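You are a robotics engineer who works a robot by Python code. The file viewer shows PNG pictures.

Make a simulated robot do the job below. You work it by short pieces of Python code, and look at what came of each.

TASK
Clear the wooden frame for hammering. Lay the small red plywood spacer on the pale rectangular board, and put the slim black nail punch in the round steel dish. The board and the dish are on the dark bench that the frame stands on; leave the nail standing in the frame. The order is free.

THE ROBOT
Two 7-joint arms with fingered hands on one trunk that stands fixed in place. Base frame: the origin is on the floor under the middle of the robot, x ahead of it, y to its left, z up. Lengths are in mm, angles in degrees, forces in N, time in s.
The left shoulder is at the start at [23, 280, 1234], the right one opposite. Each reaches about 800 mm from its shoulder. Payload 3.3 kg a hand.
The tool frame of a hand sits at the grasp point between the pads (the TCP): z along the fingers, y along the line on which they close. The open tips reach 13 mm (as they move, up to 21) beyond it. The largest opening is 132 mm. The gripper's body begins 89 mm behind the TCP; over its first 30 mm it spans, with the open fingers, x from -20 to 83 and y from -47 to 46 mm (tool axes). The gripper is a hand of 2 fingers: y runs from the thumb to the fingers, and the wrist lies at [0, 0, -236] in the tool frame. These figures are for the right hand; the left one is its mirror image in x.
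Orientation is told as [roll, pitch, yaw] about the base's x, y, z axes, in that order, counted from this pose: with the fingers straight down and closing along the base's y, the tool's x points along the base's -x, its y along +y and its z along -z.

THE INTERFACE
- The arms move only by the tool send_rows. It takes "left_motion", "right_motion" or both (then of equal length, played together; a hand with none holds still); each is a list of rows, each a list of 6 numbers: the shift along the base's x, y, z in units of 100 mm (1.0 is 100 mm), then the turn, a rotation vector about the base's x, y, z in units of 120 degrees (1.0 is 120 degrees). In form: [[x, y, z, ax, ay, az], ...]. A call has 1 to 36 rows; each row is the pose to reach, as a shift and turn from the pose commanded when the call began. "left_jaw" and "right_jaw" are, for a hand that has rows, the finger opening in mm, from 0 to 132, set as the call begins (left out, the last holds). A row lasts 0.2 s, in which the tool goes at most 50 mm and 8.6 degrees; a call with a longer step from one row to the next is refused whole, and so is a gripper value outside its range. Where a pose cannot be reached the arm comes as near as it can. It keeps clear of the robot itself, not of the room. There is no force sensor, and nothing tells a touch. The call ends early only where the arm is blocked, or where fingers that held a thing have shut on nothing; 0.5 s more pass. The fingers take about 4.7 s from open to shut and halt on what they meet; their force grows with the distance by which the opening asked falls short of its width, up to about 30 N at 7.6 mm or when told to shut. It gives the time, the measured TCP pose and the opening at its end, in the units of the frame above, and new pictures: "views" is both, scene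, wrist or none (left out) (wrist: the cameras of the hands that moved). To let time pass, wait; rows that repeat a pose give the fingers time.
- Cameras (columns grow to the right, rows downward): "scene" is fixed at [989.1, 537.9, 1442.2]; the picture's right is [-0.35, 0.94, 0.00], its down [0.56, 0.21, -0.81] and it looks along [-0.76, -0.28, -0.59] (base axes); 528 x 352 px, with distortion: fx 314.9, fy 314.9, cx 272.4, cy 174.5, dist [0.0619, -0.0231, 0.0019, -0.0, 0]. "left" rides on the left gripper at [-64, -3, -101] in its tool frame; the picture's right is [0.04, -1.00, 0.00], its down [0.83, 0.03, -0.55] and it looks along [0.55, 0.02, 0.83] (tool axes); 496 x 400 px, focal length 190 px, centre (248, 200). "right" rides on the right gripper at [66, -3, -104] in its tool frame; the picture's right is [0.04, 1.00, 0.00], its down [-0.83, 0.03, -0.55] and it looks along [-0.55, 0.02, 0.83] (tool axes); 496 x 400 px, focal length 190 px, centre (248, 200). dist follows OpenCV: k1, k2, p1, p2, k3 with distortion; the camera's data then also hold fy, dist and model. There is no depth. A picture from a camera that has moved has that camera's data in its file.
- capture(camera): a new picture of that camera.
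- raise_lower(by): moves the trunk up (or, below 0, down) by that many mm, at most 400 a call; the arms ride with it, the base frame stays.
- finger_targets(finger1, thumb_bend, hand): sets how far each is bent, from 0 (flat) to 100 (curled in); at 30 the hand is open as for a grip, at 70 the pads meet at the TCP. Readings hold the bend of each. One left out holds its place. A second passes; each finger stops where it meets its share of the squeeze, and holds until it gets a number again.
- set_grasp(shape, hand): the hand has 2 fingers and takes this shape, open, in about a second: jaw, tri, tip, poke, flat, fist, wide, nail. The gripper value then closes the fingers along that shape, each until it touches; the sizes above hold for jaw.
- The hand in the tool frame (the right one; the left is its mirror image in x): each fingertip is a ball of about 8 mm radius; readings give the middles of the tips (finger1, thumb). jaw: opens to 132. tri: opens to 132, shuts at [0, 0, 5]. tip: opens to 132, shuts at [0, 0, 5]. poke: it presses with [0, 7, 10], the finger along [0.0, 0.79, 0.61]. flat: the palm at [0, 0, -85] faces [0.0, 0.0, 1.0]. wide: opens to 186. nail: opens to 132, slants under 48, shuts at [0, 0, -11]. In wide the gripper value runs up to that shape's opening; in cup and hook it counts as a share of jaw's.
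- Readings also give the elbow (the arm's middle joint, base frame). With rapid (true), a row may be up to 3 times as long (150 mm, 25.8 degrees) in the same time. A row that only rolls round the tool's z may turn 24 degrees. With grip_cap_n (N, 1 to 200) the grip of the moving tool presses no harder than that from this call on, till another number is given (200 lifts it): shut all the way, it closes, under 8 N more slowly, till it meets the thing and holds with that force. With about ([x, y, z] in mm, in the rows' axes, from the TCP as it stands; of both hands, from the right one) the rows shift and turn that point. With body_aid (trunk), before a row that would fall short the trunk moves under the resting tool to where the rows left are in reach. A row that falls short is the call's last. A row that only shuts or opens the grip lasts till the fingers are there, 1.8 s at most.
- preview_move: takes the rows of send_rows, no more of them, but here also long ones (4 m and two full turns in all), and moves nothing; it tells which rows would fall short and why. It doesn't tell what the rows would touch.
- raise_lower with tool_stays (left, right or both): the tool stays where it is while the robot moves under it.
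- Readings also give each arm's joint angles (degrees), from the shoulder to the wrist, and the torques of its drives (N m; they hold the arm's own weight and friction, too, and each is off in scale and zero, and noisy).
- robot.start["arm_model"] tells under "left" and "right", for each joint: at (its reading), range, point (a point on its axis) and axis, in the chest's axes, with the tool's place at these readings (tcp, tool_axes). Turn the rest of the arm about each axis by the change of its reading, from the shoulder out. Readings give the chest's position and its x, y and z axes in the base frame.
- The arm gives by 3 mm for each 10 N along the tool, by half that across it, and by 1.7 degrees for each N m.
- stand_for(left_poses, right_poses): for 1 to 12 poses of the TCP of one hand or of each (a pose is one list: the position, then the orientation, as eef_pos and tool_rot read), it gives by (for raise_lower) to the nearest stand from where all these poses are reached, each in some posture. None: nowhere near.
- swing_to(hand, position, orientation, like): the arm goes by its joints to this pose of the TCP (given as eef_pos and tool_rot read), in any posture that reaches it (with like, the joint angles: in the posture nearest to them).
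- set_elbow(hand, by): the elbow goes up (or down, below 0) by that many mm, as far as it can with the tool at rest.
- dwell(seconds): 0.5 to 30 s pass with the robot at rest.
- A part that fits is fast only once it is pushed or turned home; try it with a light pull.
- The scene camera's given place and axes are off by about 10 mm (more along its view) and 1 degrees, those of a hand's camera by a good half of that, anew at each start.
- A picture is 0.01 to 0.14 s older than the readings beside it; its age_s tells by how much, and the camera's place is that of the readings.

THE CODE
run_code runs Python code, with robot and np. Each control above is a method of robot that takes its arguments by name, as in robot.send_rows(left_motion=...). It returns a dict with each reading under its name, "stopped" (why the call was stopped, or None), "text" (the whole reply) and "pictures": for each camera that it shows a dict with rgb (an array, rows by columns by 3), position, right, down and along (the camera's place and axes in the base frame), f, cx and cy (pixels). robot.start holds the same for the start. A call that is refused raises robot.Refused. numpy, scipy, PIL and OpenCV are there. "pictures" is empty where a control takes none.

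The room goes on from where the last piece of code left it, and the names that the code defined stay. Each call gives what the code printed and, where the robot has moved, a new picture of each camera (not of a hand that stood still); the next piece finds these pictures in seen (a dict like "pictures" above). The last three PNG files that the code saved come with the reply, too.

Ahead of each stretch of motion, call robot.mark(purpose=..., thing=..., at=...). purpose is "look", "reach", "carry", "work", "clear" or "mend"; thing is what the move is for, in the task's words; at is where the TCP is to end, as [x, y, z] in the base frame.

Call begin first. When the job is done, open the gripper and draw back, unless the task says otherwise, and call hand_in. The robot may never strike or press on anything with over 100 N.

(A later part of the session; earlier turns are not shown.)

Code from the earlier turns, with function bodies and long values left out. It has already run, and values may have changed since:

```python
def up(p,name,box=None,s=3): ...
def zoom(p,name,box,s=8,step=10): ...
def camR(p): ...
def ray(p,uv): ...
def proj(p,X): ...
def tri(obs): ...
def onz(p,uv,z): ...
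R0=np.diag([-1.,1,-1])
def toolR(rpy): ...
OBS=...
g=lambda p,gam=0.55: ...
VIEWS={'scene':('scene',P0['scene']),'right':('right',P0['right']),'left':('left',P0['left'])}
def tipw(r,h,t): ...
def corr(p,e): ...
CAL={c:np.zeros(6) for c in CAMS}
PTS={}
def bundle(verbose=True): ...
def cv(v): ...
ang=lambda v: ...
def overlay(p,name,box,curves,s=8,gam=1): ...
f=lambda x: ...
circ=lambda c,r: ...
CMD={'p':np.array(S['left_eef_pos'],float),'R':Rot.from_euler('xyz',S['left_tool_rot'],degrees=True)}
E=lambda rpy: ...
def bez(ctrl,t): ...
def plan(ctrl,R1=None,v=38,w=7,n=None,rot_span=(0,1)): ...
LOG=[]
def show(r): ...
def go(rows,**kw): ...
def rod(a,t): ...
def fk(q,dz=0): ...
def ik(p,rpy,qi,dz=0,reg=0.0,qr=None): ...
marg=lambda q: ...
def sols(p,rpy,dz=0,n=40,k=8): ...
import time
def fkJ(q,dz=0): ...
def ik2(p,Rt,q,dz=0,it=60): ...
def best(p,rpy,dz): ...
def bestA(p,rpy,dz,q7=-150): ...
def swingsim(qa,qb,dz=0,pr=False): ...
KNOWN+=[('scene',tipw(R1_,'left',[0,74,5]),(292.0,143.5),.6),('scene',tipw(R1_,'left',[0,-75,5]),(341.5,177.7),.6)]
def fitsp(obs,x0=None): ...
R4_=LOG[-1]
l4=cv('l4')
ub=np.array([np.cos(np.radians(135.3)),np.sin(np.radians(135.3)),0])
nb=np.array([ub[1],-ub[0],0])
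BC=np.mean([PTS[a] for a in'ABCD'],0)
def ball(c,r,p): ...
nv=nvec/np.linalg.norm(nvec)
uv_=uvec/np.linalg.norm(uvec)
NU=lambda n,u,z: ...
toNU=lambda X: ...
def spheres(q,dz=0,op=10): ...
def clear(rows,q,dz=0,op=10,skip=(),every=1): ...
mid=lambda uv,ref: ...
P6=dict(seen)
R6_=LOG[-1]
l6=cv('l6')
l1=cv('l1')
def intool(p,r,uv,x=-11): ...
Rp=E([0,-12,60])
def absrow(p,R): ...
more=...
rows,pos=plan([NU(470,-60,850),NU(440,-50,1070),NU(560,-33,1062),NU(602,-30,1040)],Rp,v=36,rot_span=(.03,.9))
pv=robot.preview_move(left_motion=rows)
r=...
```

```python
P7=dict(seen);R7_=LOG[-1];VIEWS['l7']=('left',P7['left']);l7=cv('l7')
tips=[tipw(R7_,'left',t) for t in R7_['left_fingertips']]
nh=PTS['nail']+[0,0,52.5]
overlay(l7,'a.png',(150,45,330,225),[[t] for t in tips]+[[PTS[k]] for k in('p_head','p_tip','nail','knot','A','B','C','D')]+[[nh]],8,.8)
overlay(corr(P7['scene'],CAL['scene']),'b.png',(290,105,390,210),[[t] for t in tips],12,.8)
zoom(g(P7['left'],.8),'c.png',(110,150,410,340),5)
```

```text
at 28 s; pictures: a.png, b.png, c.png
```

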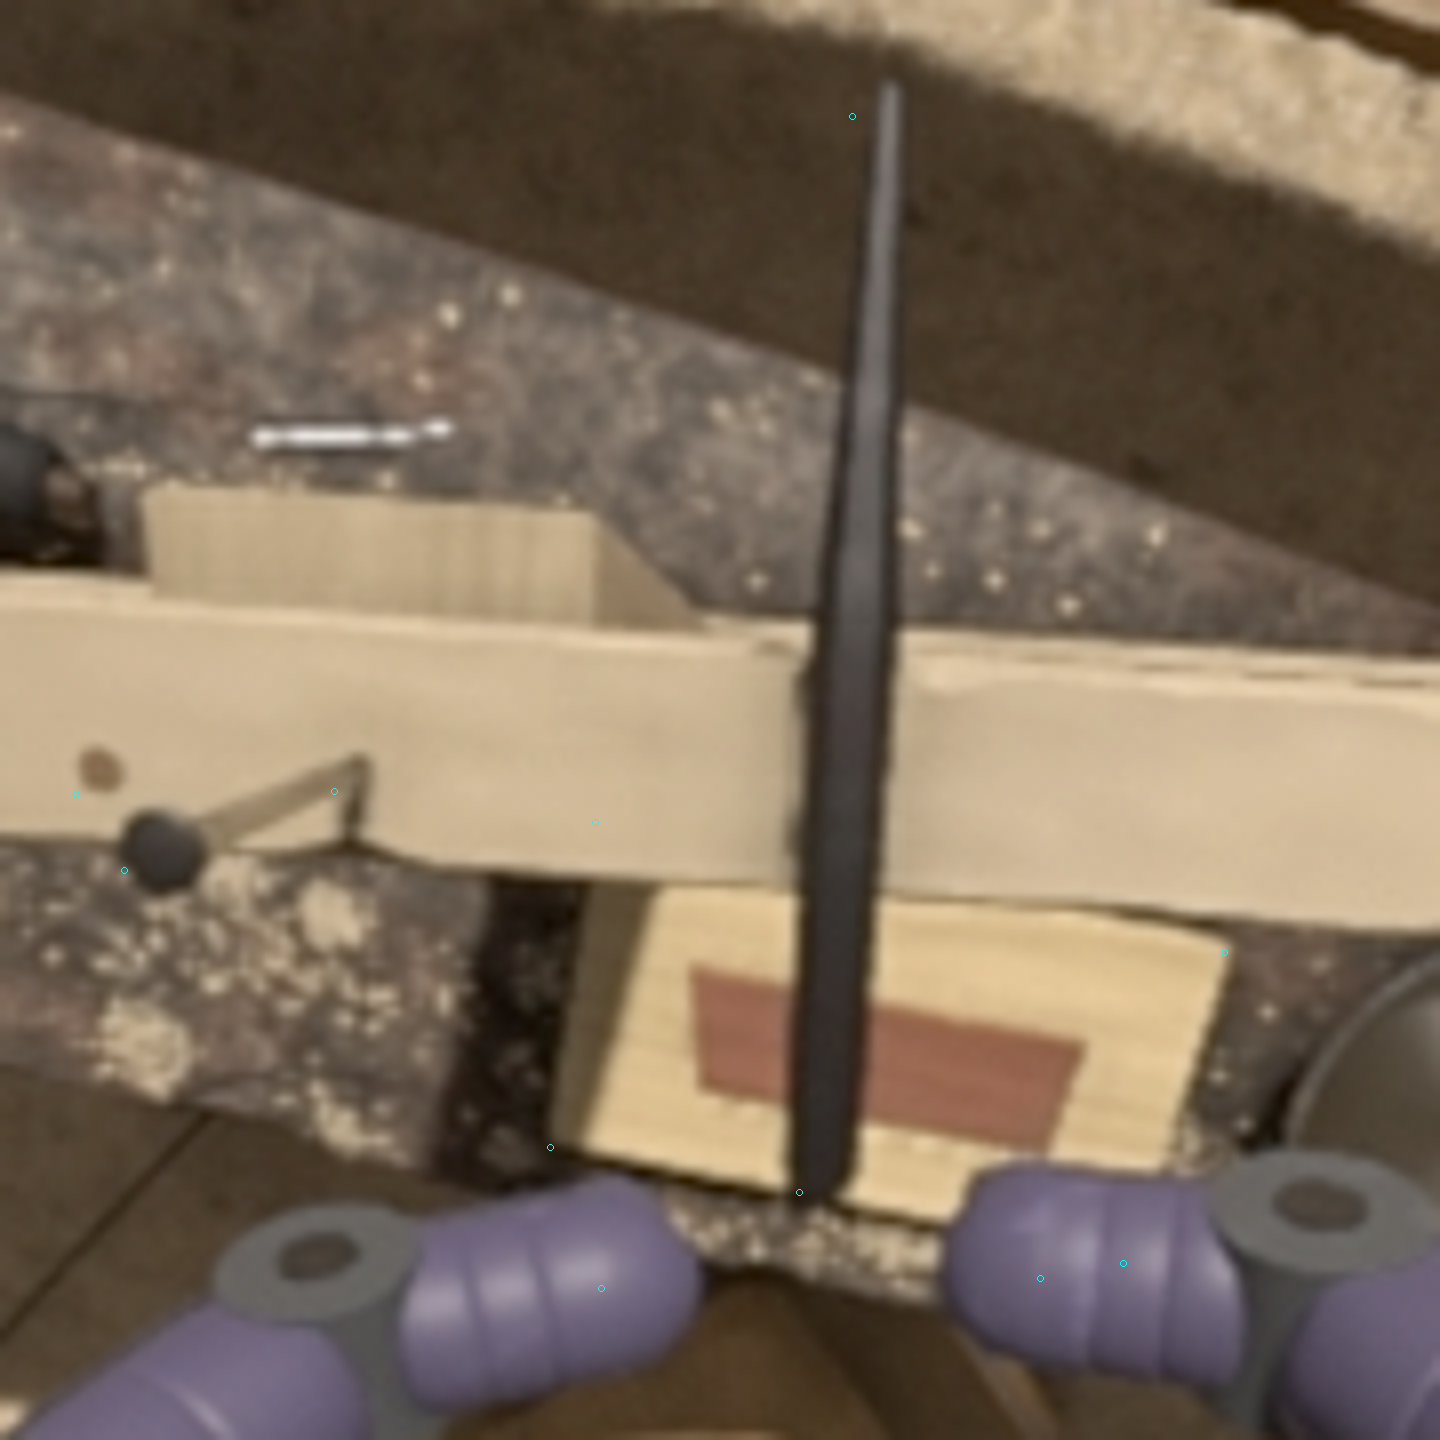

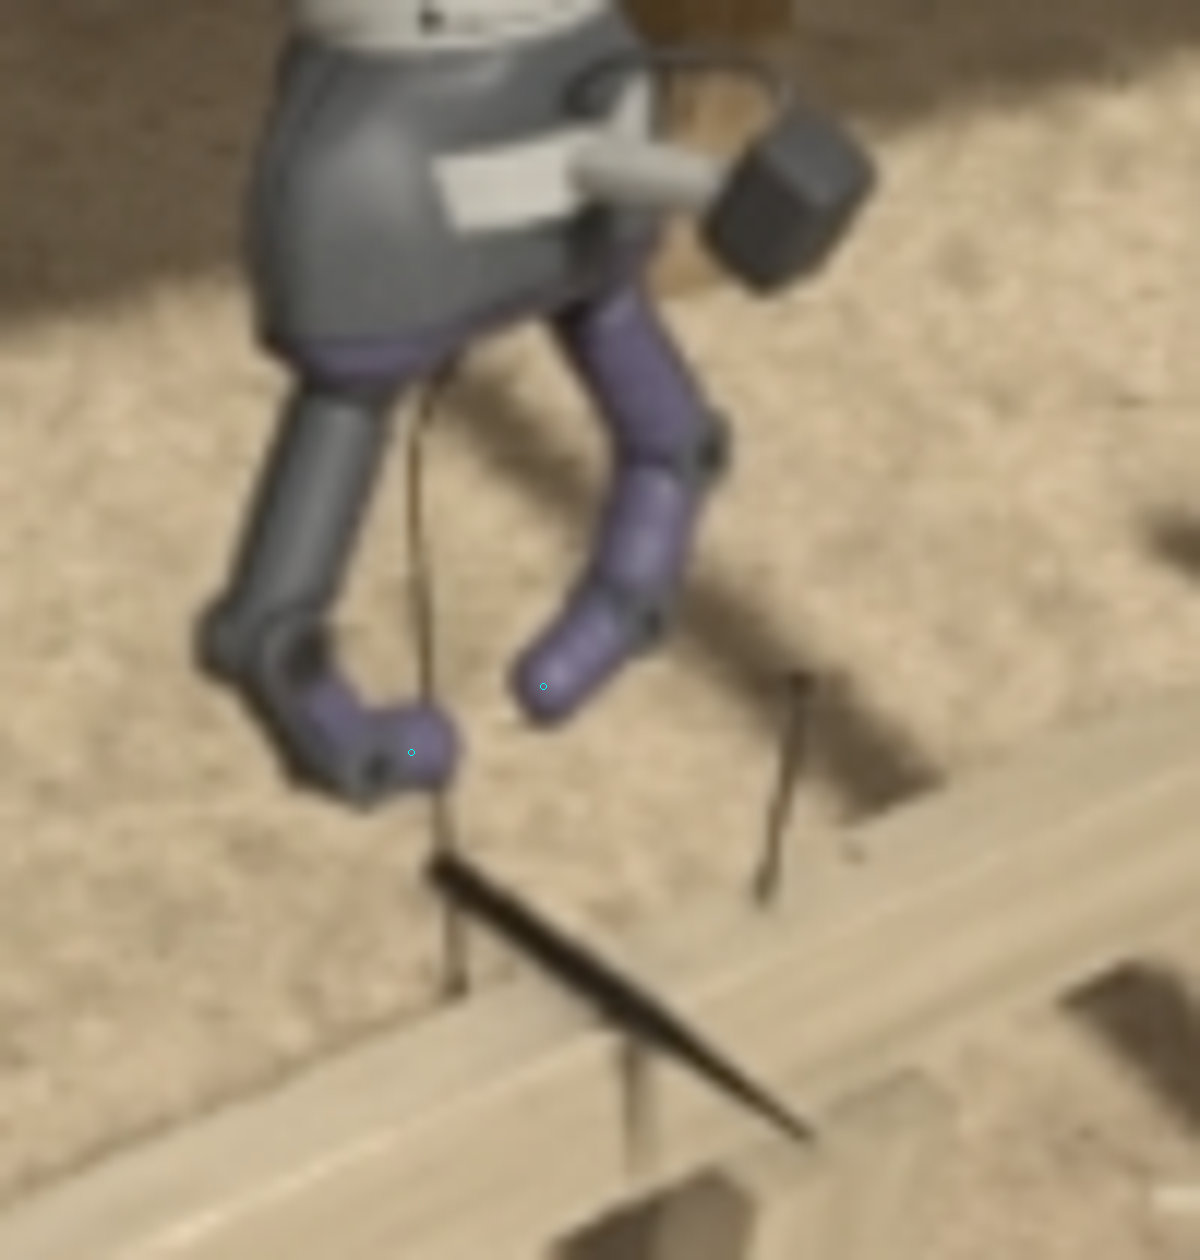

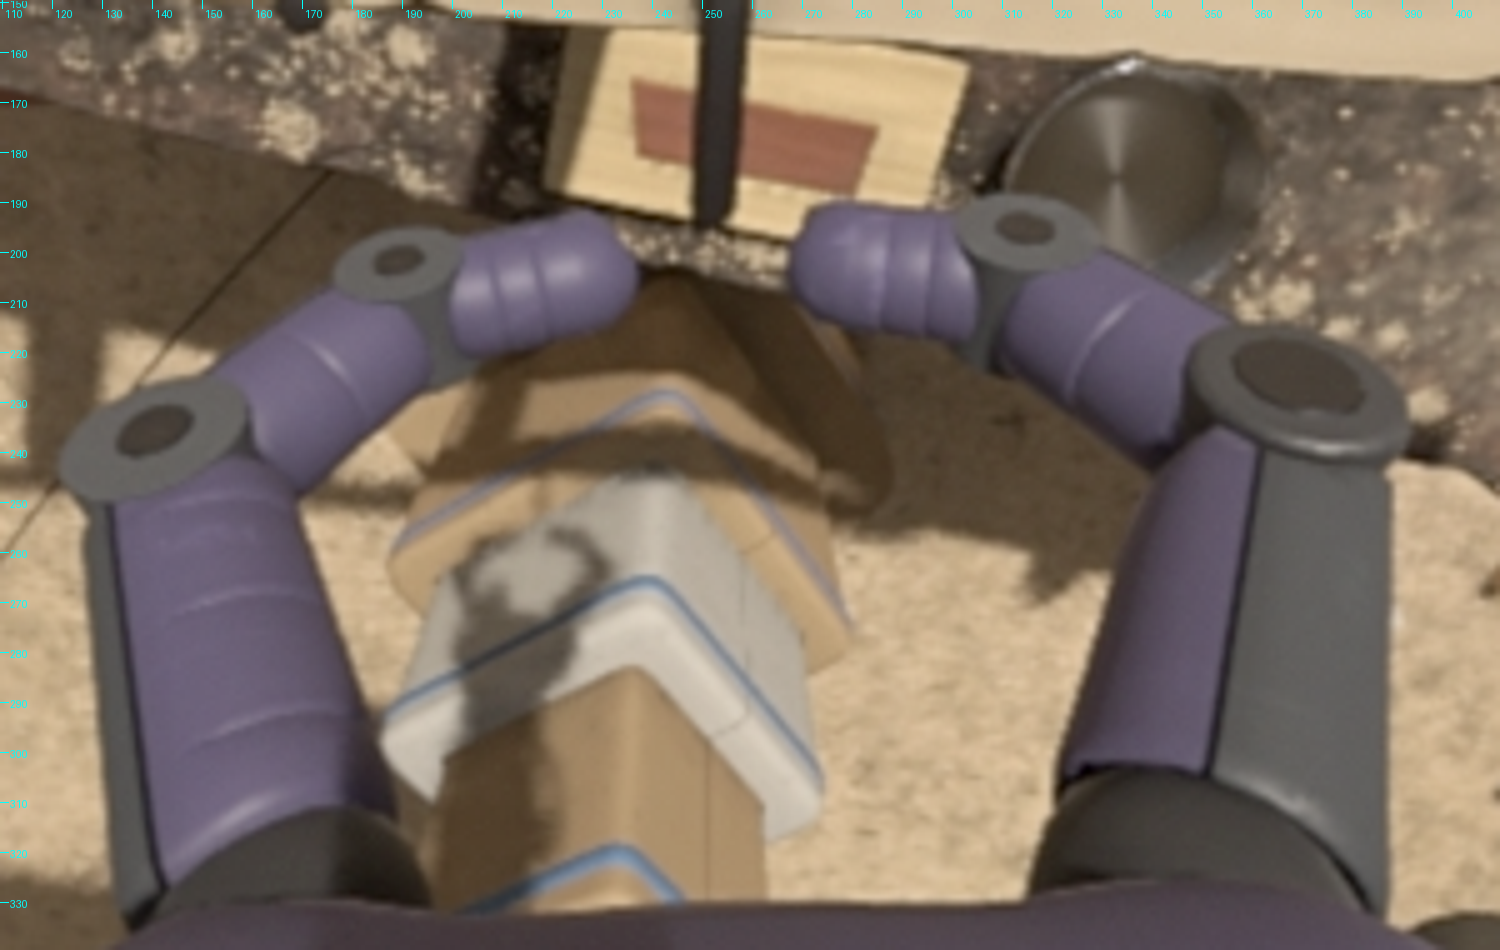

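```python
for k,uv in dict(p_tip=(260.9,54.75),p_head=(252,192.6),nail=(194.5,140.1),knot=(162,140.75),B=(217.9,187.4),D=(303.5,162.6),dish=(332.5,183.9)).items():OBS[k]['l7']=uv
OBS['nailhead']={'scene':(356.2,161.2),'l7':(169.9,150.75)}
for k,uv in dict(sp_nb=(201.5,111.5),sp_fb=(293.5,83.7),sp_na=(231.5,230.3),sp_fa=(272.8,230)).items():OBS[k]['l2']=uv
t7=[tipw(R7_,'left',t) for t in([0,17.9,-11],[0,-19,-11.3])]
KNOWN+=[('l7',t7[0],(226.75,203.5),1),('l7',t7[1],(278,201.75),1),('scene',t7[0],(335.2,161.8),.6),('scene',t7[1],(324.5,166.6),.6)]
bundle(False);sc=cv('scene');l7=cv('l7')
for k in('p_head','p_tip','nail','nailhead','knot','sp_nb','dish','A','sd1'):print(k,PTS[k],toNU(PTS[k]),{v:(proj(cv(v),PTS[k])-uv).round(1).tolist() for v,uv in OBS[k].items()})
Z=lambda x,y:(150+x/8-.5,45+y/8-.5)
print('tips',[toNU(t) for t in t7],[intool(l7,R7_,uv,0) for uv in((226.75,203.5),(278,201.75))])
print('joints',[intool(l7,R7_,uv,-10) for uv in((189.3,201.5),(140.5,235.5),(314.5,195),(369.5,224.5))],'outer',[intool(l7,R7_,uv,-10) for uv in((176.5,204),(121.5,242),(329,197),(391.5,233))])
prof=[]
for y,xl,xr in[(1150,788,856),(1000,795,869),(880,803,880),(650,815,897),(450,838,902),(250,862,903),(90,879,903)]:
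    a,b=toNU(onz(l7,Z(xl,y),1010)),toNU(onz(l7,Z(xr,y+3),1010));print('punch',(a+b)/2,np.linalg.norm(a-b).round(1));prof.append(((a+b)[0]/2,np.linalg.norm(a-b)))
prof=np.array(prof);nn=np.linspace(toNU(PTS['p_head'])[0],prof[-1,0],200);dd=np.interp(nn,*prof.T);print('COM n',(nn*dd**2).sum()/(dd**2).sum())
print('rail near',[toNU(onz(l7,Z(x,y),1005.5)) for x,y in[(520,875),(760,888),(950,898),(1350,925)]],'far',[toNU(onz(l7,Z(x,y),1005.5)) for x,y in[(200,600),(550,625)]])
```

```text
scene [4.8, -12.21, -13.82, 0.04, 0.21, 0.22] [2.2 2.1 2.1 0.2 0.2 0.1]
left [-0.9, -1.26, -16.14, -0.69, -0.33, 0.93] [0.5 0.4 0.8 0.1 0.1 0.1]
right [4.04, -2.24, -7.39, 0.22, -0.37, -0.3] [1.4 1.2 1.5 0.1 0.2 0.1]
cost 34.2664666380275
p_head [ 380.8  456.7 1010.4] [ 593.8  -32.2 1010.4] {'scene': [-0.2, -0.2], 'right': [-0.0, -0.1], 'l7': [-0.0, -0.1]}
p_tip [ 439.7  537.7 1009.5] [ 693.9  -31.1 1009.5] {'scene': [-0.3, 0.3], 'right': [0.0, 0.8], 'l7': [-0.2, 0.1]}
nail [ 364.2  519.3 1004.6] [ 634.    18.5 1004.6] {'scene': [0.0, 0.3], 'right': [-0.5, -0.5], 'left': [-0.2, -0.4], 'l7': [-0.5, 0.3]}
nailhead [ 364.3  518.2 1058.2] [ 633.2   17.7 1058.2] {'scene': [-0.0, 0.0], 'l7': [-0.0, -0.0]}
knot [ 341.6  533.6 1004.6] [ 631.9   45.1 1004.6] {'scene': [-0.1, 0.3], 'left': [0.0, -0.3], 'l7': [-0.3, 0.2]}
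sp_nb [ 429.   442.6 1010.7] [ 611.3  -79.3 1010.7] {'scene': [-0.1, -0.1], 'right': [0.3, -0.3], 'l1': [-0.5, 0.7], 'l2': [0.3, -0.3]}
dish [523.6 228.  628.4] [ 495.8 -283.5  628.4] {'right': [0.1, -0.4], 'l1': [0.5, 0.1], 'l7': [0.0, 0.4]}
A [393.7 250.3 636.9] [ 436.  -166.   636.9] {'scene': [-0.1, -0.2], 'right': [0.0, -0.3], 'left': [-0.0, 0.2], 'l1': [0.4, 0.1]}
sd1 [414.  217.6 617.2] [ 421.9 -201.9  617.2] {'scene': [0.5, 0.0], 'right': [-0.0, -0.2], 'left': [0.4, 0.0], 'l1': [0.2, 0.1]}
tips [array([ 598.8,  -13.7, 1049.9]), array([ 603. ,  -50.4, 1050.3])] [array([  0. ,  17.5, -10.5]), array([  0. , -17.2, -11.1])]
joints [array([-10. ,  38.2, -20.8]), array([-10. ,  55.2, -48.6]), array([-10. , -37.5, -20. ]), array([-10. , -55.6, -47.5])] outer [array([-10. ,  45.4, -22.8]), array([-10. ,  62.6, -52.4]), array([-10. , -45.1, -22.8]), array([-10. , -62.1, -53.6])]
punch [ 597.4  -32.2 1010. ] 7.5
punch [ 614.1  -32.1 1010. ] 7.8
punch [ 626.6  -32.1 1010. ] 7.9
punch [ 648.5  -31.9 1010. ] 7.9
punch [ 665.7  -31.8 1010. ] 5.9
punch [ 681.5  -31.6 1010. ] 3.6
punch [ 693.1  -31.3 1010. ] 2.1
COM n 633.2549202935827
rail near [array([ 624.4,    1.5, 1005.5]), array([ 624.6,  -23.8, 1005.5]), array([ 624.9,  -43.9, 1005.5]), array([ 624.8,  -86.4, 1005.5])] far [array([ 649. ,   32.8, 1005.5]), array([ 648.9,   -1.6, 1005.5])]
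at 28 s; pictures: none, as the robot has not moved
```

```python
Rg=E([0,-10,60]);midg=NU(626.5,-32.1,1013.3)
pg=midg-Rg.as_matrix()@R0@np.array([0,-.3,-11.1]);print(pg,toNU(pg))
robot.mark(purpose='reach',thing='slim black nail punch',at=pg.tolist())
rows,pos=plan([pg+[0,0,26]-2*nv,pg],Rg,v=9)
pv=robot.preview_move(left_motion=rows);print(len(rows),pv['text'])
if 'short' not in pv['text']:
    r=go(rows);print([toNU(tipw(r,'left',t)) for t in r['left_fingertips']])
    PA=robot.capture(camera='left')['pictures']['left'];zoom(g(PA,.8),'a.png',(110,50,340,290),6)
    PB=robot.capture(camera='scene')['pictures']['scene'];zoom(g(PB,.8),'b.png',(300,130,390,215),12)
```

```text
[ 400.9  484.9 1002.4] [ 628.4  -31.6 1002.4]
8 every row is in reach
left fingertips at the last pose, as now bent (base frame): [[384.0, 492.0, 1013.0], [416.0, 474.0, 1013.0]]
stopped None
time 30.2
left_eef_pos [401.5, 487.6, 1003.9]
left_tool_rot [0.0, -10.1, 60.1]
left_width 19.8
left_bend [70.0, 53.0]
left_fingertips [[0.1, 17.9, -10.8], [-0.1, -18.1, -11.8]]
left_joint angles [133.0, 52.2, -139.8, 96.2, -74.2, 12.4, -83.8]
left_joint torques [10.66, -5.18, 4.41, -1.23, 0.03, -0.24, 0.07]
left_elbow [179.6, 499.3, 1346.9]
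chest position [7.2, 3.6, 1232.9]
cmd [ 400.9  484.9 1002.4] [  0. -10.  60.]
[array([ 626.8,  -12.9, 1014.5]), array([ 631.1,  -48.6, 1015.5])]
at 30 s; pictures: scene, left, a.png, b.png
```

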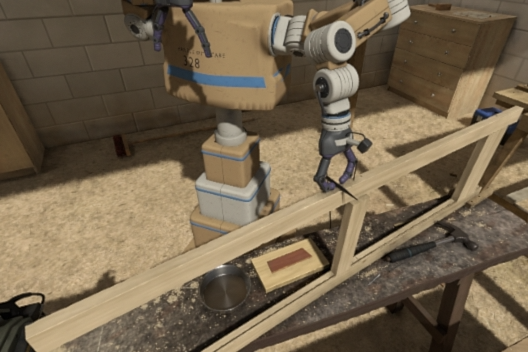

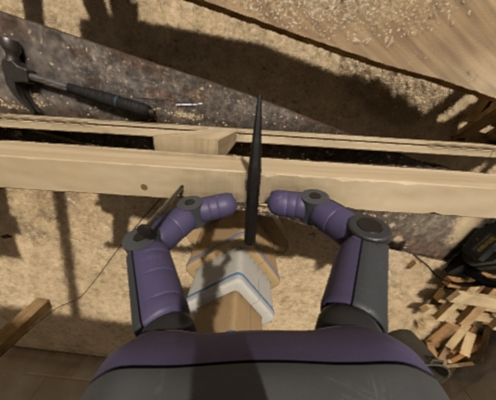

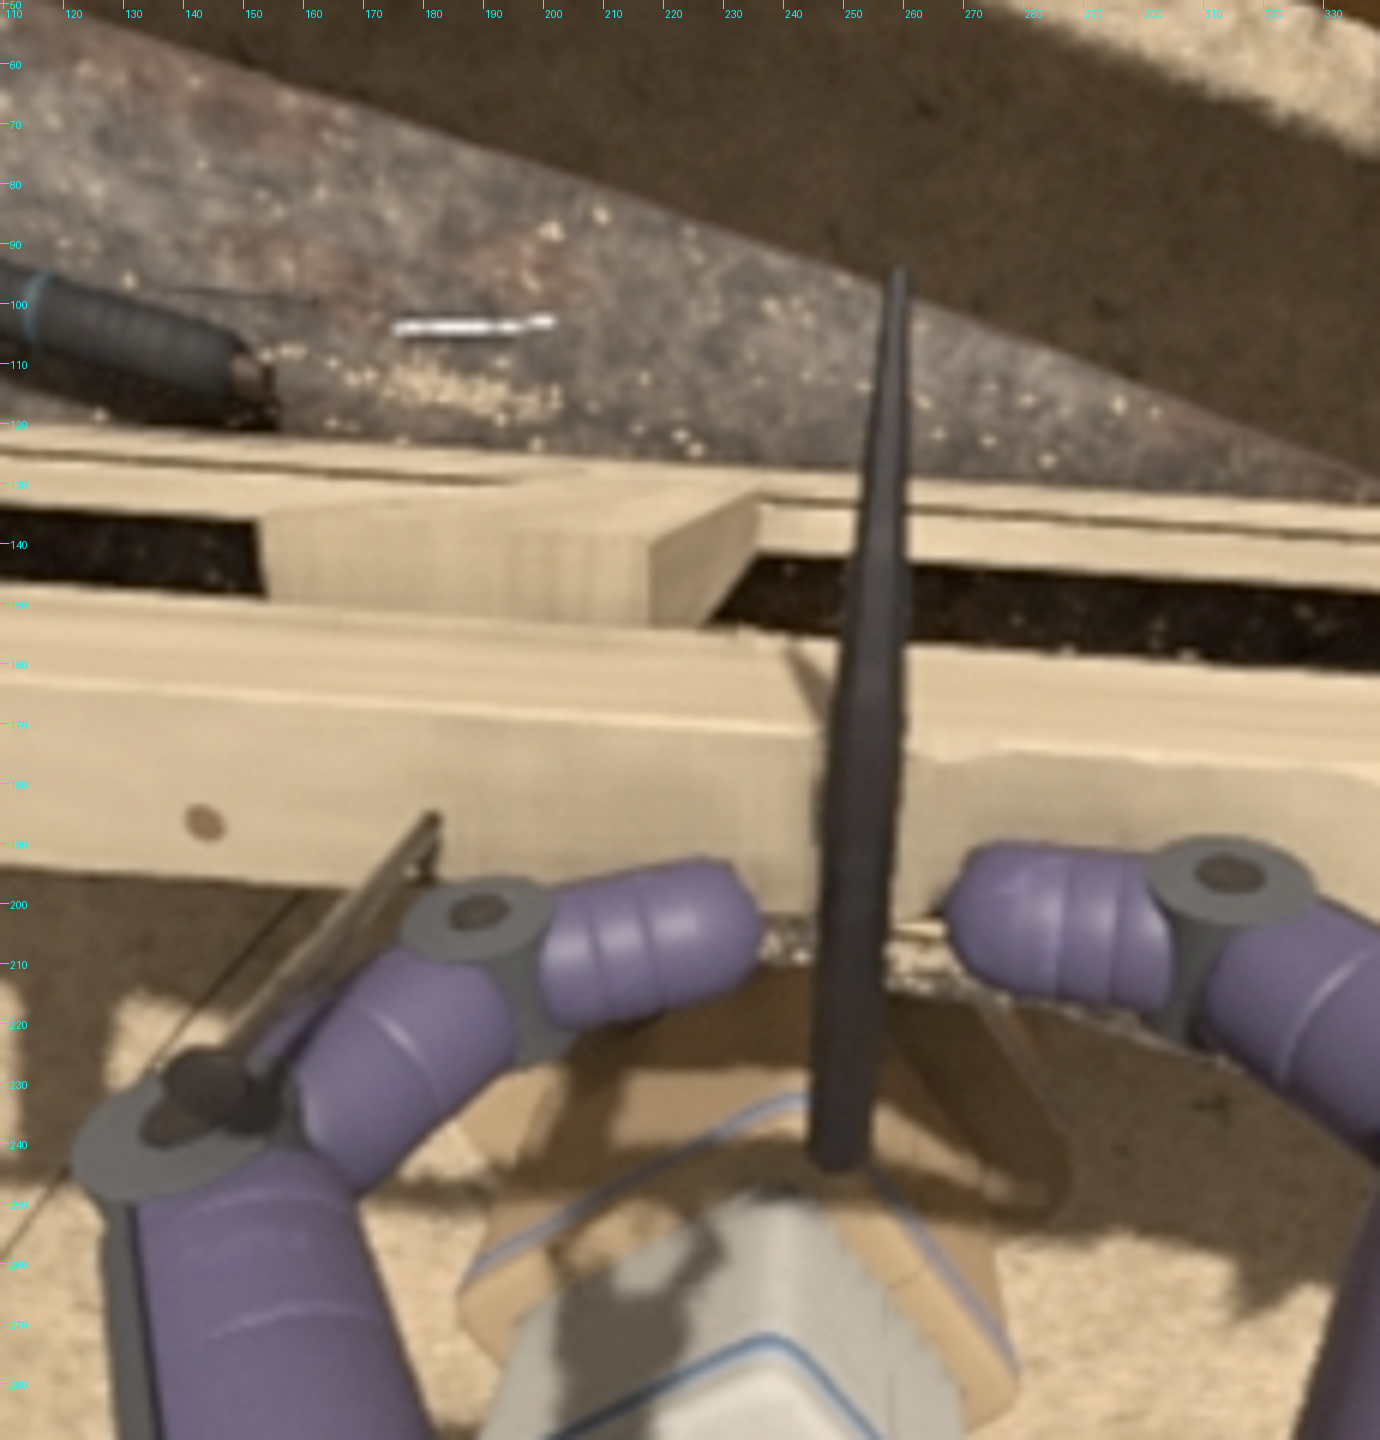

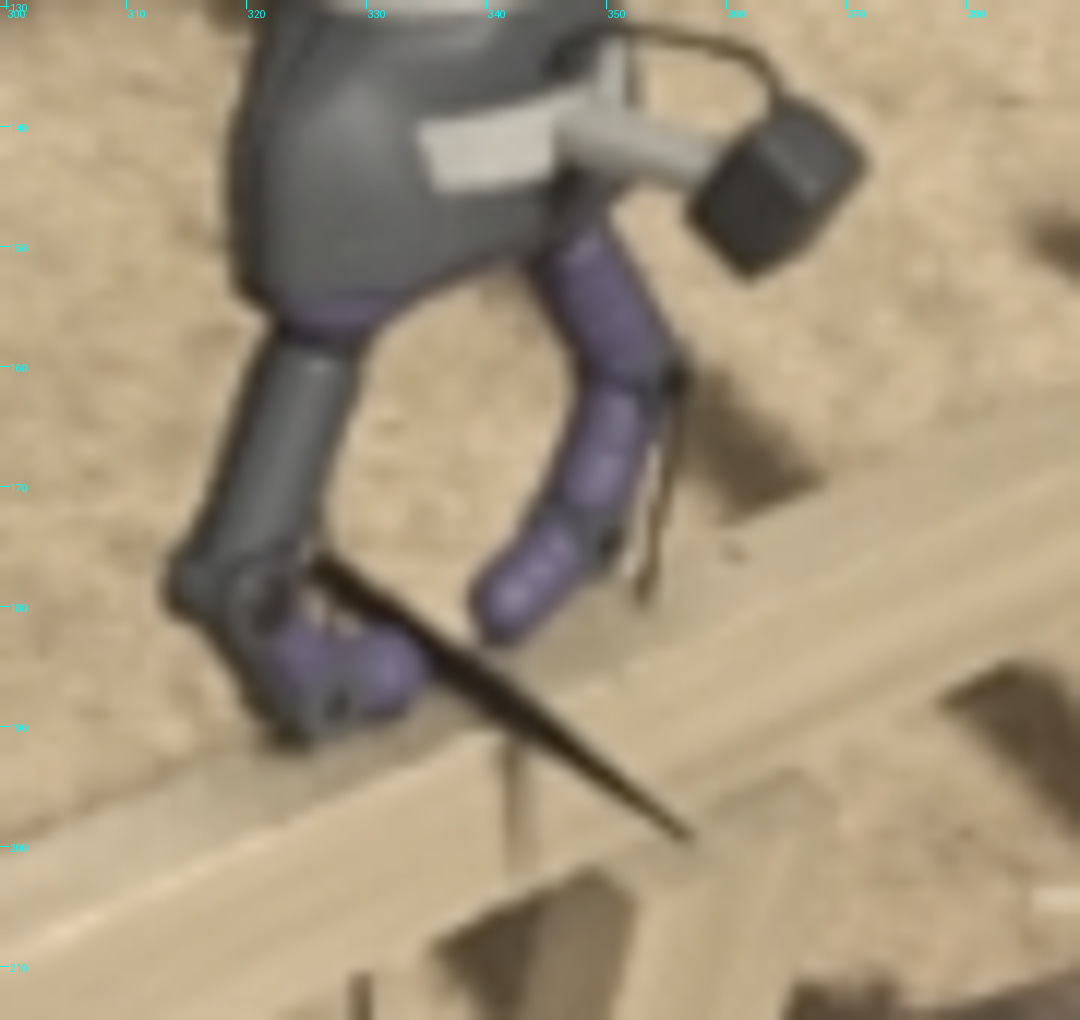

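```python
P8=dict(seen);R8_=LOG[-1];VIEWS['l8']=('left',P8['left'])
for r in LOG:
    q=np.array(r['left_joint angles']);P,R,J,pts=fkJ(q)
    print(r['time'],'meas-fk',np.array(r['left_eef_pos'])-P,'tau',r['left_joint torques'],'1N up:',np.round(-J[2,:5]*180/np.pi/1000,2).tolist())
l8=cv('l8')
for k,uv in dict(p_tip=(259.3,93.8),p_head=(249.3,243),nail=(181.5,185.7),knot=(143.7,186.5),nailhead=(143.8,230)).items():
    print(k,proj(l8,PTS[k])-uv, toNU(tri([(l8,uv),(l7,OBS[k]['l7']),(sc,OBS[k]['scene'])])[0]))
Rt=toolR(R8_['left_tool_rot'])
print('nail head in tool',Rt.T@(PTS['nailhead']-R8_['left_eef_pos']),'base',Rt.T@(PTS['nail']-R8_['left_eef_pos']))
```

```text
5.1 meas-fk [ 3.7  4.2 -1. ] tau [10.2, -6.75, 4.97, -1.06, 0.5, 0.04, 0.02] 1N up: [-0.44, 0.12, -0.32, 0.11, -0.12]
7.5 meas-fk [ 2.8  2.8 -1.1] tau [11.61, -4.7, 4.78, -1.0, 0.42, -0.09, 0.04] 1N up: [-0.46, 0.07, -0.3, 0.1, -0.1]
8.1 meas-fk [ 3.   1.3 -2. ] tau [11.94, -4.2, 5.02, -0.84, 0.52, -0.1, 0.04] 1N up: [-0.47, 0.07, -0.3, 0.09, -0.1]
9.8 meas-fk [ 2.1  1.5 -1.4] tau [9.83, -4.27, 3.4, -1.09, 0.09, -0.13, 0.02] 1N up: [-0.47, 0.07, -0.3, 0.09, -0.1]
11.5 meas-fk [ 2.8  1.5 -0.7] tau [11.6, -4.49, 4.8, -1.16, 0.51, -0.02, 0.01] 1N up: [-0.47, 0.07, -0.3, 0.1, -0.1]
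17.2 meas-fk [ 2.   0.5 -0.8] tau [9.54, 3.45, 3.34, 0.68, 0.45, 0.03, 0.0] 1N up: [-0.34, -0.04, -0.23, -0.04, -0.11]
18.7 meas-fk [ 1.2  1.7 -1.5] tau [8.05, 3.94, 2.3, 0.62, 0.23, 0.07, 0.01] 1N up: [-0.35, -0.05, -0.21, -0.02, -0.11]
20.0 meas-fk [ 1.5  1.1 -0.8] tau [8.94, 4.9, 2.41, 0.34, 0.24, -0.12, 0.02] 1N up: [-0.35, -0.05, -0.21, -0.02, -0.1]
22.9 meas-fk [ 2.3 -1.2 -2.5] tau [8.87, 3.82, 3.1, 0.98, 0.41, 0.07, 0.0] 1N up: [-0.31, -0.03, -0.22, -0.07, -0.1]
23.8 meas-fk [ 2.3 -1.6 -2.6] tau [8.55, 3.75, 3.1, 1.3, 0.48, -0.02, 0.01] 1N up: [-0.31, -0.03, -0.22, -0.07, -0.1]
28.4 meas-fk [ 3.8  2.  -2.2] tau [10.29, -5.46, 4.41, -1.4, -0.02, -0.32, 0.07] 1N up: [-0.36, 0.14, -0.21, 0.1, 0.01]
30.2 meas-fk [ 2.9  2.8 -1.9] tau [10.66, -5.18, 4.41, -1.23, 0.03, -0.24, 0.07] 1N up: [-0.37, 0.14, -0.2, 0.1, 0.01]
p_tip [-0.6  0.9] [ 694.1  -31.2 1010.5]
p_head [ 0.  -0.5] [ 593.8  -32.2 1010.3]
nail [-0.2  1.3] [ 634.8   17.7 1005.9]
knot [-0.1  1.1] [ 632.7   44.3 1005.9]
nailhead [0.8 0.5] [ 633.2   17.9 1058.1]
nail head in tool [-17.4  47.4 -52. ] base [-8.9 48.1  0.9]
at 30 s; pictures: none, as the robot has not moved
```

```python
d=-0.8*uv_-0.3*nv+np.array([0,0,-1.7])
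r=go([list(map(float,np.r_[d/100,0,0,0]))]);print([toNU(tipw(r,'left',t)) for t in r['left_fingertips']])
```

```text
stopped None
time 30.9
left_eef_pos [401.1, 485.8, 1003.4]
left_tool_rot [-0.1, -10.1, 60.1]
left_width 20.4
left_bend [70.0, 54.0]
left_fingertips [[0.1, 17.9, -10.8], [-0.1, -18.1, -11.8]]
left_joint angles [132.8, 52.2, -139.7, 96.2, -74.0, 12.3, -83.7]
left_joint torques [8.91, -5.55, 3.69, -1.1, 0.08, 0.18, 0.01]
left_elbow [183.0, 497.5, 1348.4]
chest position [6.9, 3.3, 1232.9]
cmd [ 401.4  484.2 1000.7] [  0. -10.  60.]
[array([ 625.1,  -13.6, 1014. ]), array([ 629.4,  -49.3, 1015.1])]
at 31 s; pictures: scene
```

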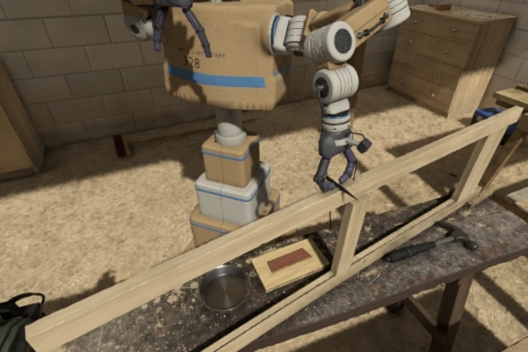

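```python
r=go([[0,0,0,0,0,0]],left_jaw=0,grip_cap_n=5);print([toNU(tipw(r,'left',t)) for t in r['left_fingertips']])
PA=robot.capture(camera='left')['pictures']['left'];zoom(g(PA,.8),'a.png',(130,70,350,270),6)
PB=robot.capture(camera='scene')['pictures']['scene'];zoom(g(PB,.8),'b.png',(300,130,390,215),12)
```

```text
stopped None
time 32.3
left_eef_pos [401.0, 485.3, 1002.6]
left_tool_rot [-0.1, -10.1, 60.1]
left_width 6.7
left_bend [74.0, 58.0]
left_fingertips [[0.0, 8.7, -11.8], [-0.3, -11.6, -13.2]]
left_joint angles [132.7, 52.2, -139.7, 96.3, -74.0, 12.3, -83.6]
left_joint torques [9.9, -5.48, 3.78, -1.13, -0.06, -0.01, -0.01]
left_elbow [180.3, 496.6, 1342.8]
chest position [7.0, 3.2, 1232.9]
cmd [ 401.4  484.2 1000.7] [  0. -10.  60.]
[array([ 625.7,  -23. , 1014.2]), array([ 628.1,  -43.1, 1015.7])]
at 32 s; pictures: scene, left, a.png, b.png
```

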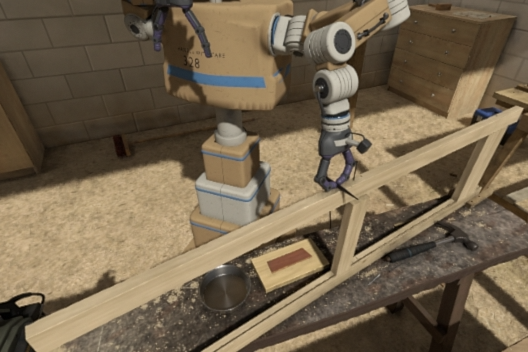

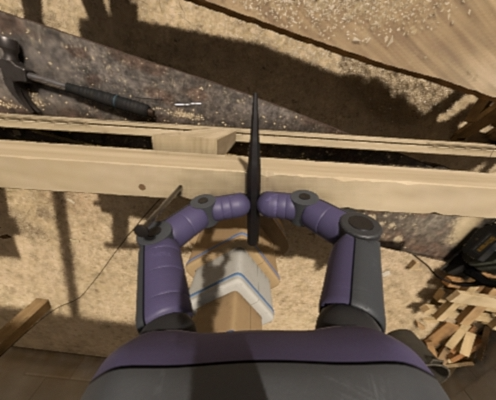

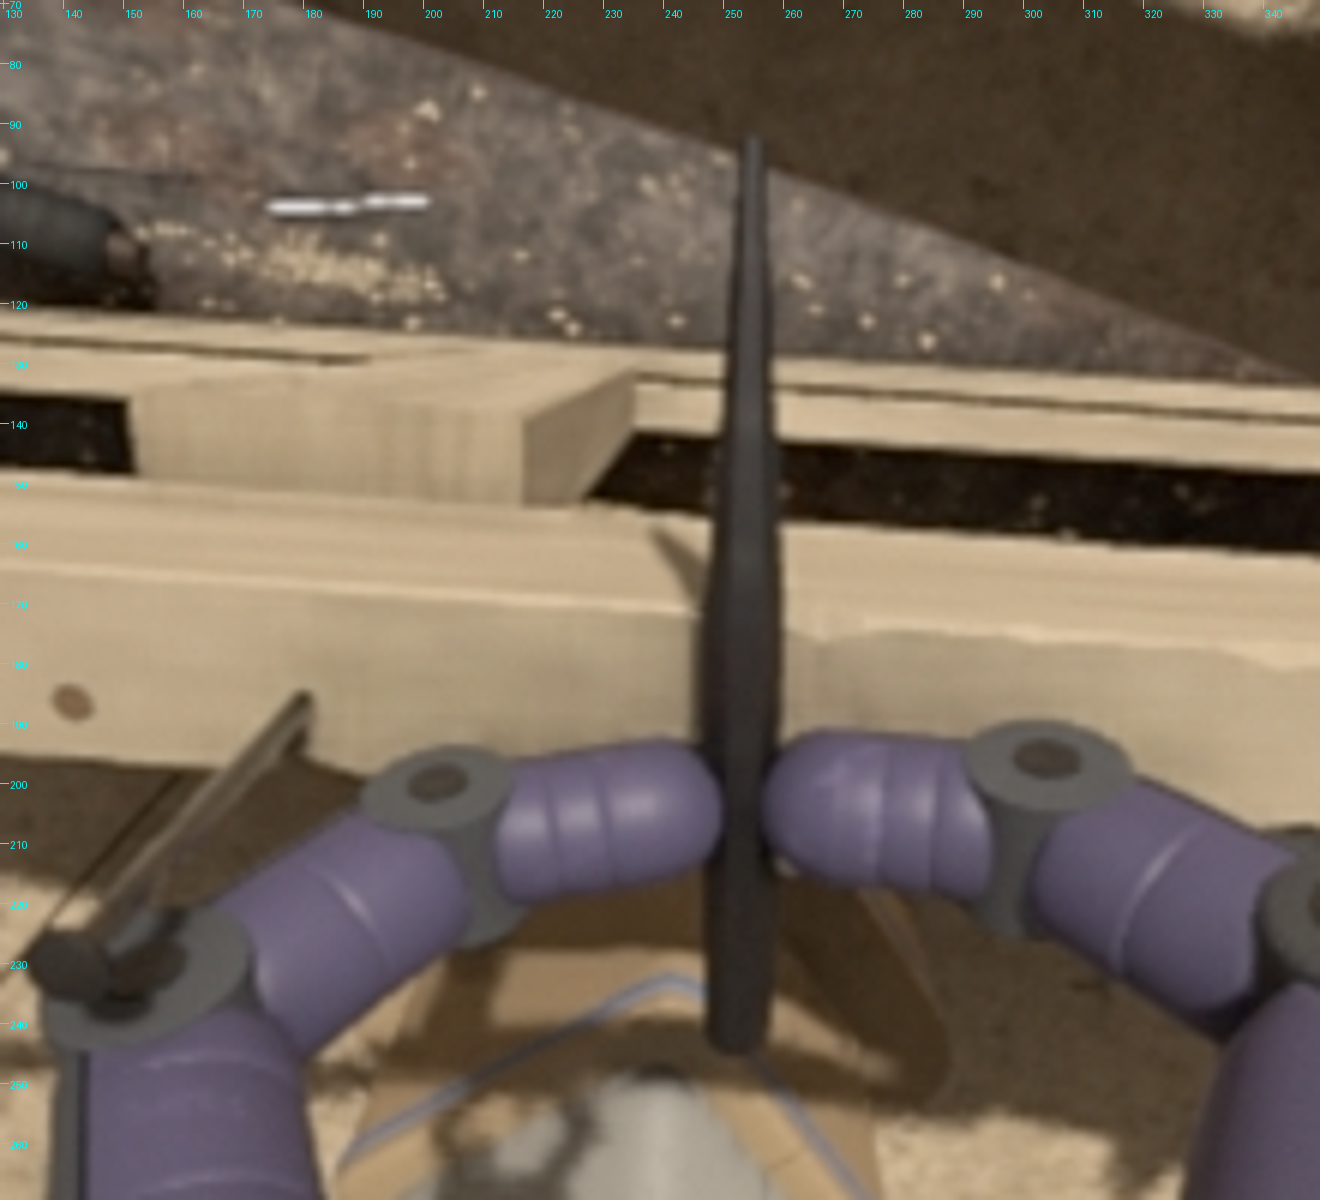

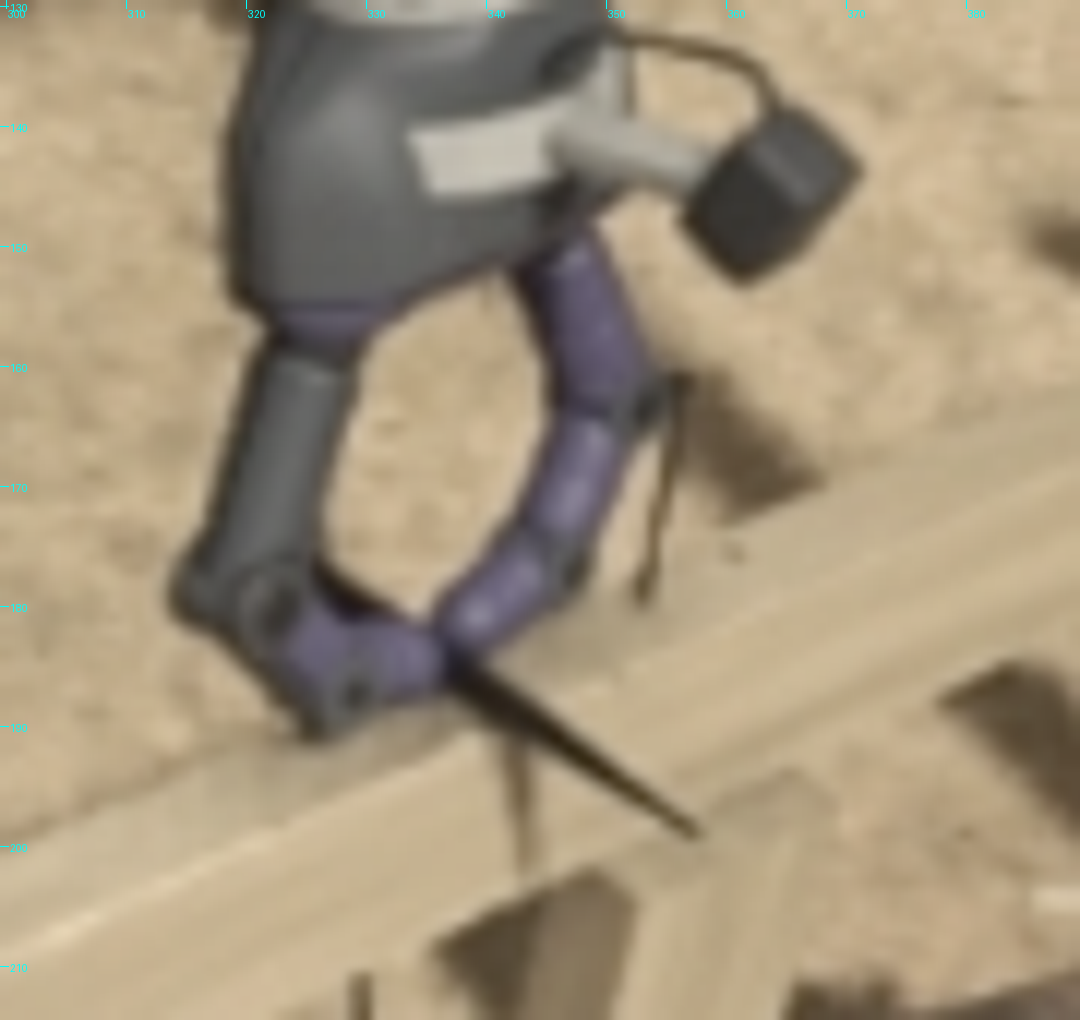

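```python
robot.mark(purpose='carry',thing='slim black nail punch',at=[508,228,628])
rows=[list(map(float,np.r_[(-a*nv+[0,0,h])/100,0,0,0])) for a,h in[(.5,7),(1.6,15)]]
r=go(rows);print([toNU(tipw(r,'left',t)) for t in r['left_fingertips']])
PA=robot.capture(camera='left')['pictures']['left'];zoom(g(PA,.8),'a.png',(130,70,350,270),6)
PB=robot.capture(camera='scene')['pictures']['scene'];zoom(g(PB,.8),'b.png',(300,130,390,215),12)
```

```text
stopped None
time 33.1
left_eef_pos [401.5, 481.7, 1015.8]
left_tool_rot [-0.1, -10.1, 60.1]
left_width 3.4
left_bend [74.0, 59.0]
left_fingertips [[-0.7, 8.8, -10.8], [0.3, -10.7, -11.7]]
left_joint angles [134.5, 51.8, -139.1, 96.6, -75.9, 13.5, -83.5]
left_joint torques [10.96, -6.11, 4.21, -1.77, -0.07, -0.13, -0.03]
left_elbow [178.9, 498.3, 1350.7]
chest position [7.1, 3.5, 1232.8]
cmd [ 400.4  482.9 1015.7] [  0. -10.  60.]
[array([ 623.9,  -25.3, 1026.5]), array([ 625.1,  -44.8, 1027.3])]
at 33 s; pictures: scene, left, a.png, b.png
```

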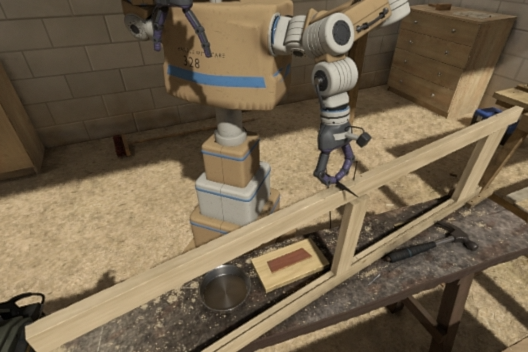

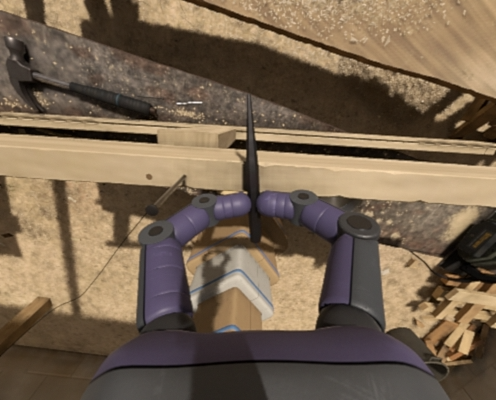

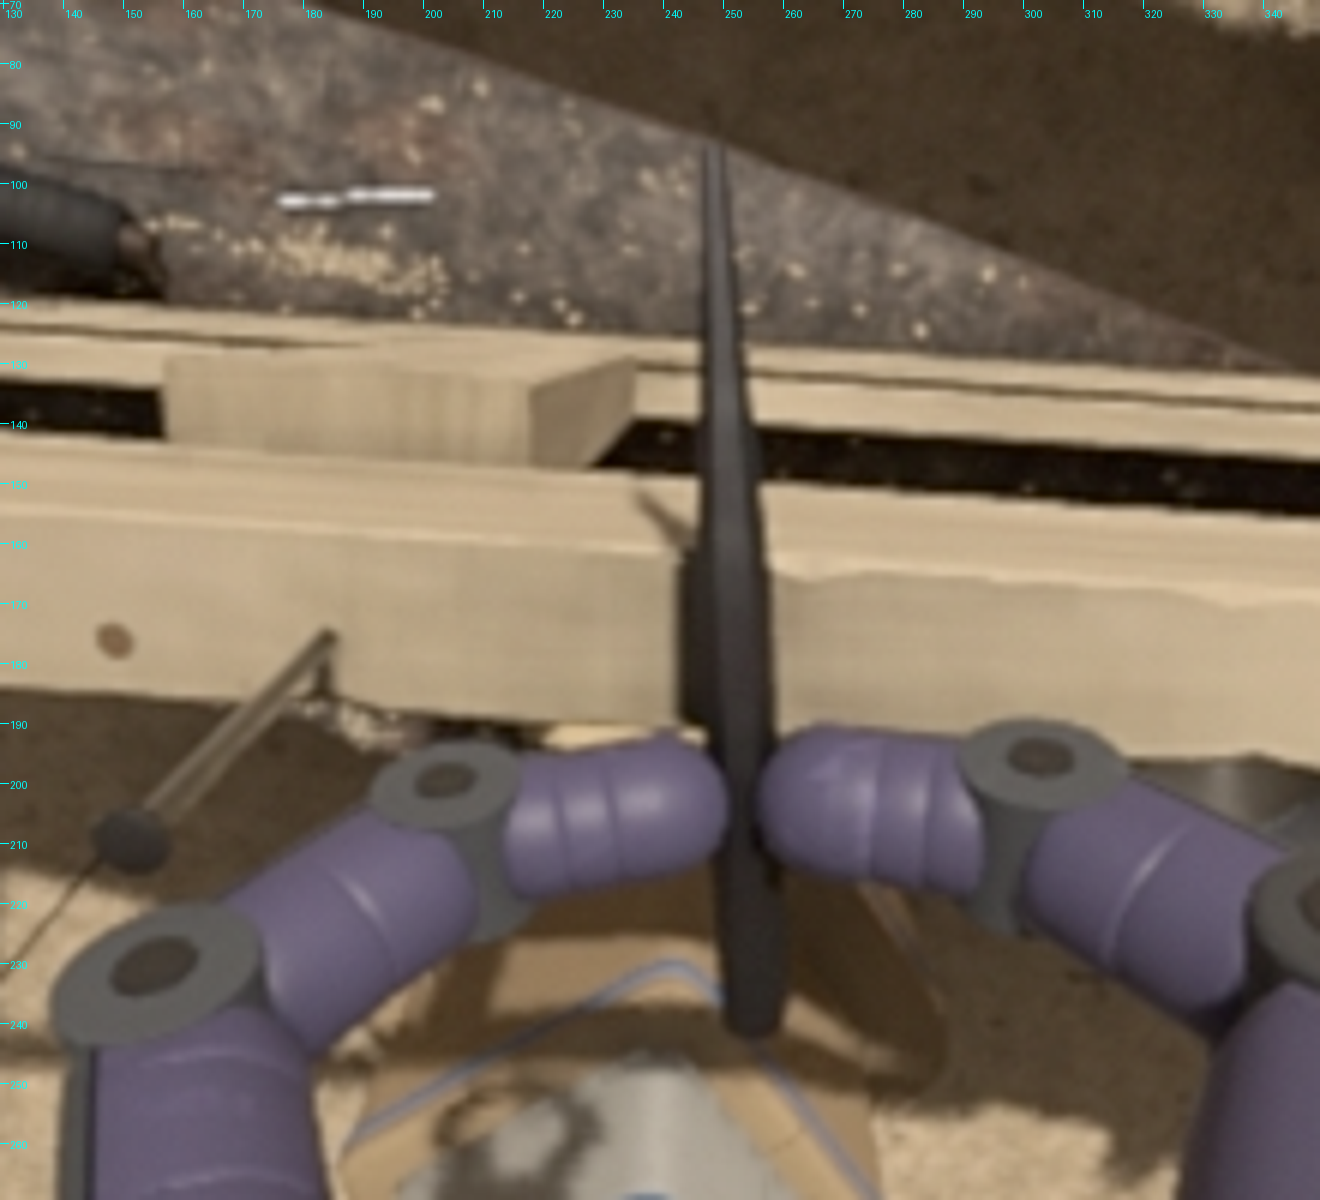

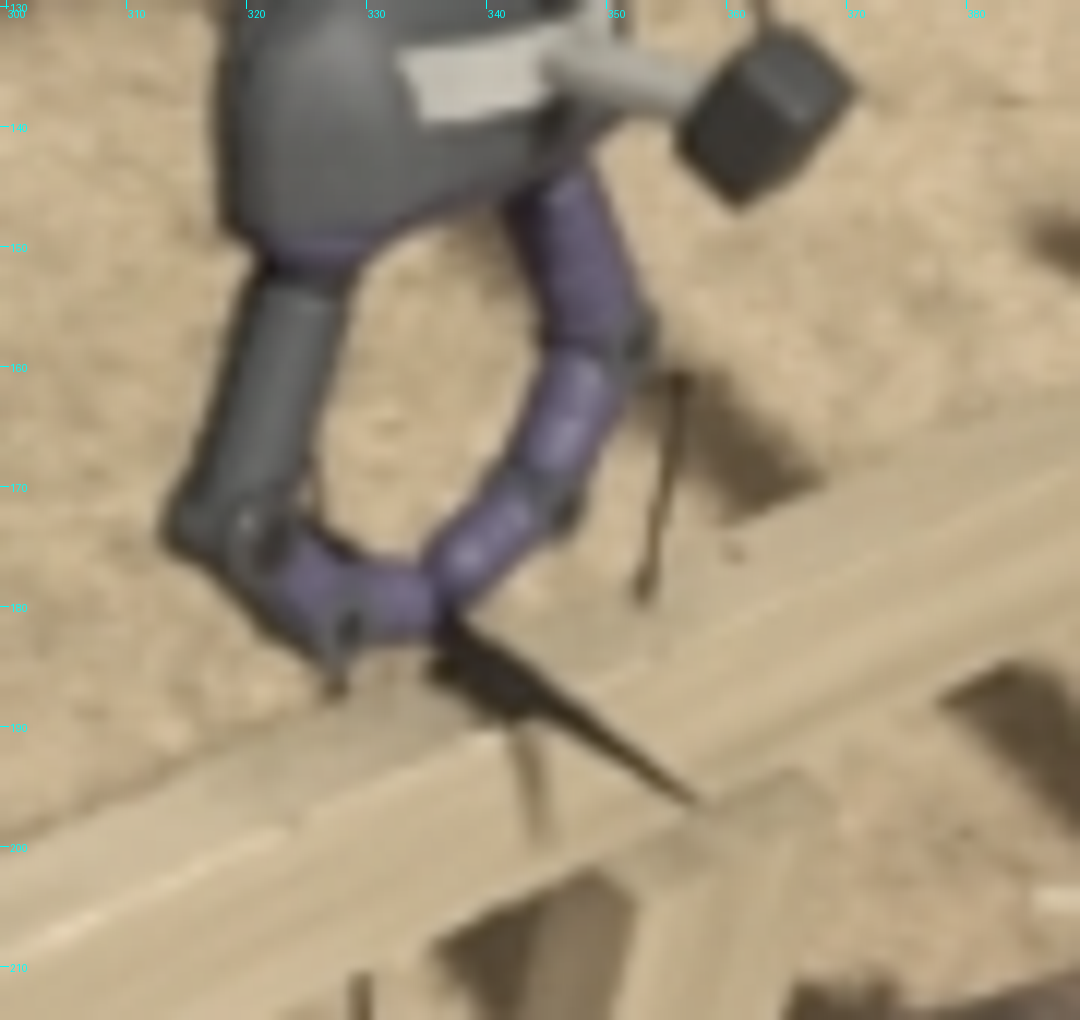

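```python
P9=dict(seen);R9_=LOG[-1];VIEWS['l9']=('left',P9['left']);l9=cv('l9')
tip,res=tri([(l9,(248.4,93.3)),(sc,(357.7,196.5))]);Rt=toolR(R9_['left_tool_rot'])
o,d=ray(l9,(255,241.3));ts=np.linspace(100,220,1201);hd=o+d*ts[np.argmin(np.abs(np.linalg.norm(o+d*ts[:,None]-tip,axis=1)-100.2)+(ts<140)*100)]
print('tip',toNU(tip),res,'head',toNU(hd),'tool',Rt.T@(tip-R9_['left_eef_pos']),Rt.T@(hd-R9_['left_eef_pos']))
ims=[PA['rgb'],P9['left']['rgb']]
for i in range(2):
    time.sleep(1.0);c=robot.capture(camera='left');print(c.get('time'),c.get('left_width'),c.get('left_fingertips'));ims.append(c['pictures']['left']['rgb'])
up(np.hstack([g({'rgb':a},.7)[85:250,228:280] for a in ims]),'a.png',s=7)
```

```text
tip [ 691.1  -27.4 1015.2] [0.2, 0.2] head [ 592.   -38.4 1025.1] tool [-64.1  -1.1  12.1] [ 32.3  -0.4 -15.2]
None None None
None None None
at 33 s; pictures: a.png
```

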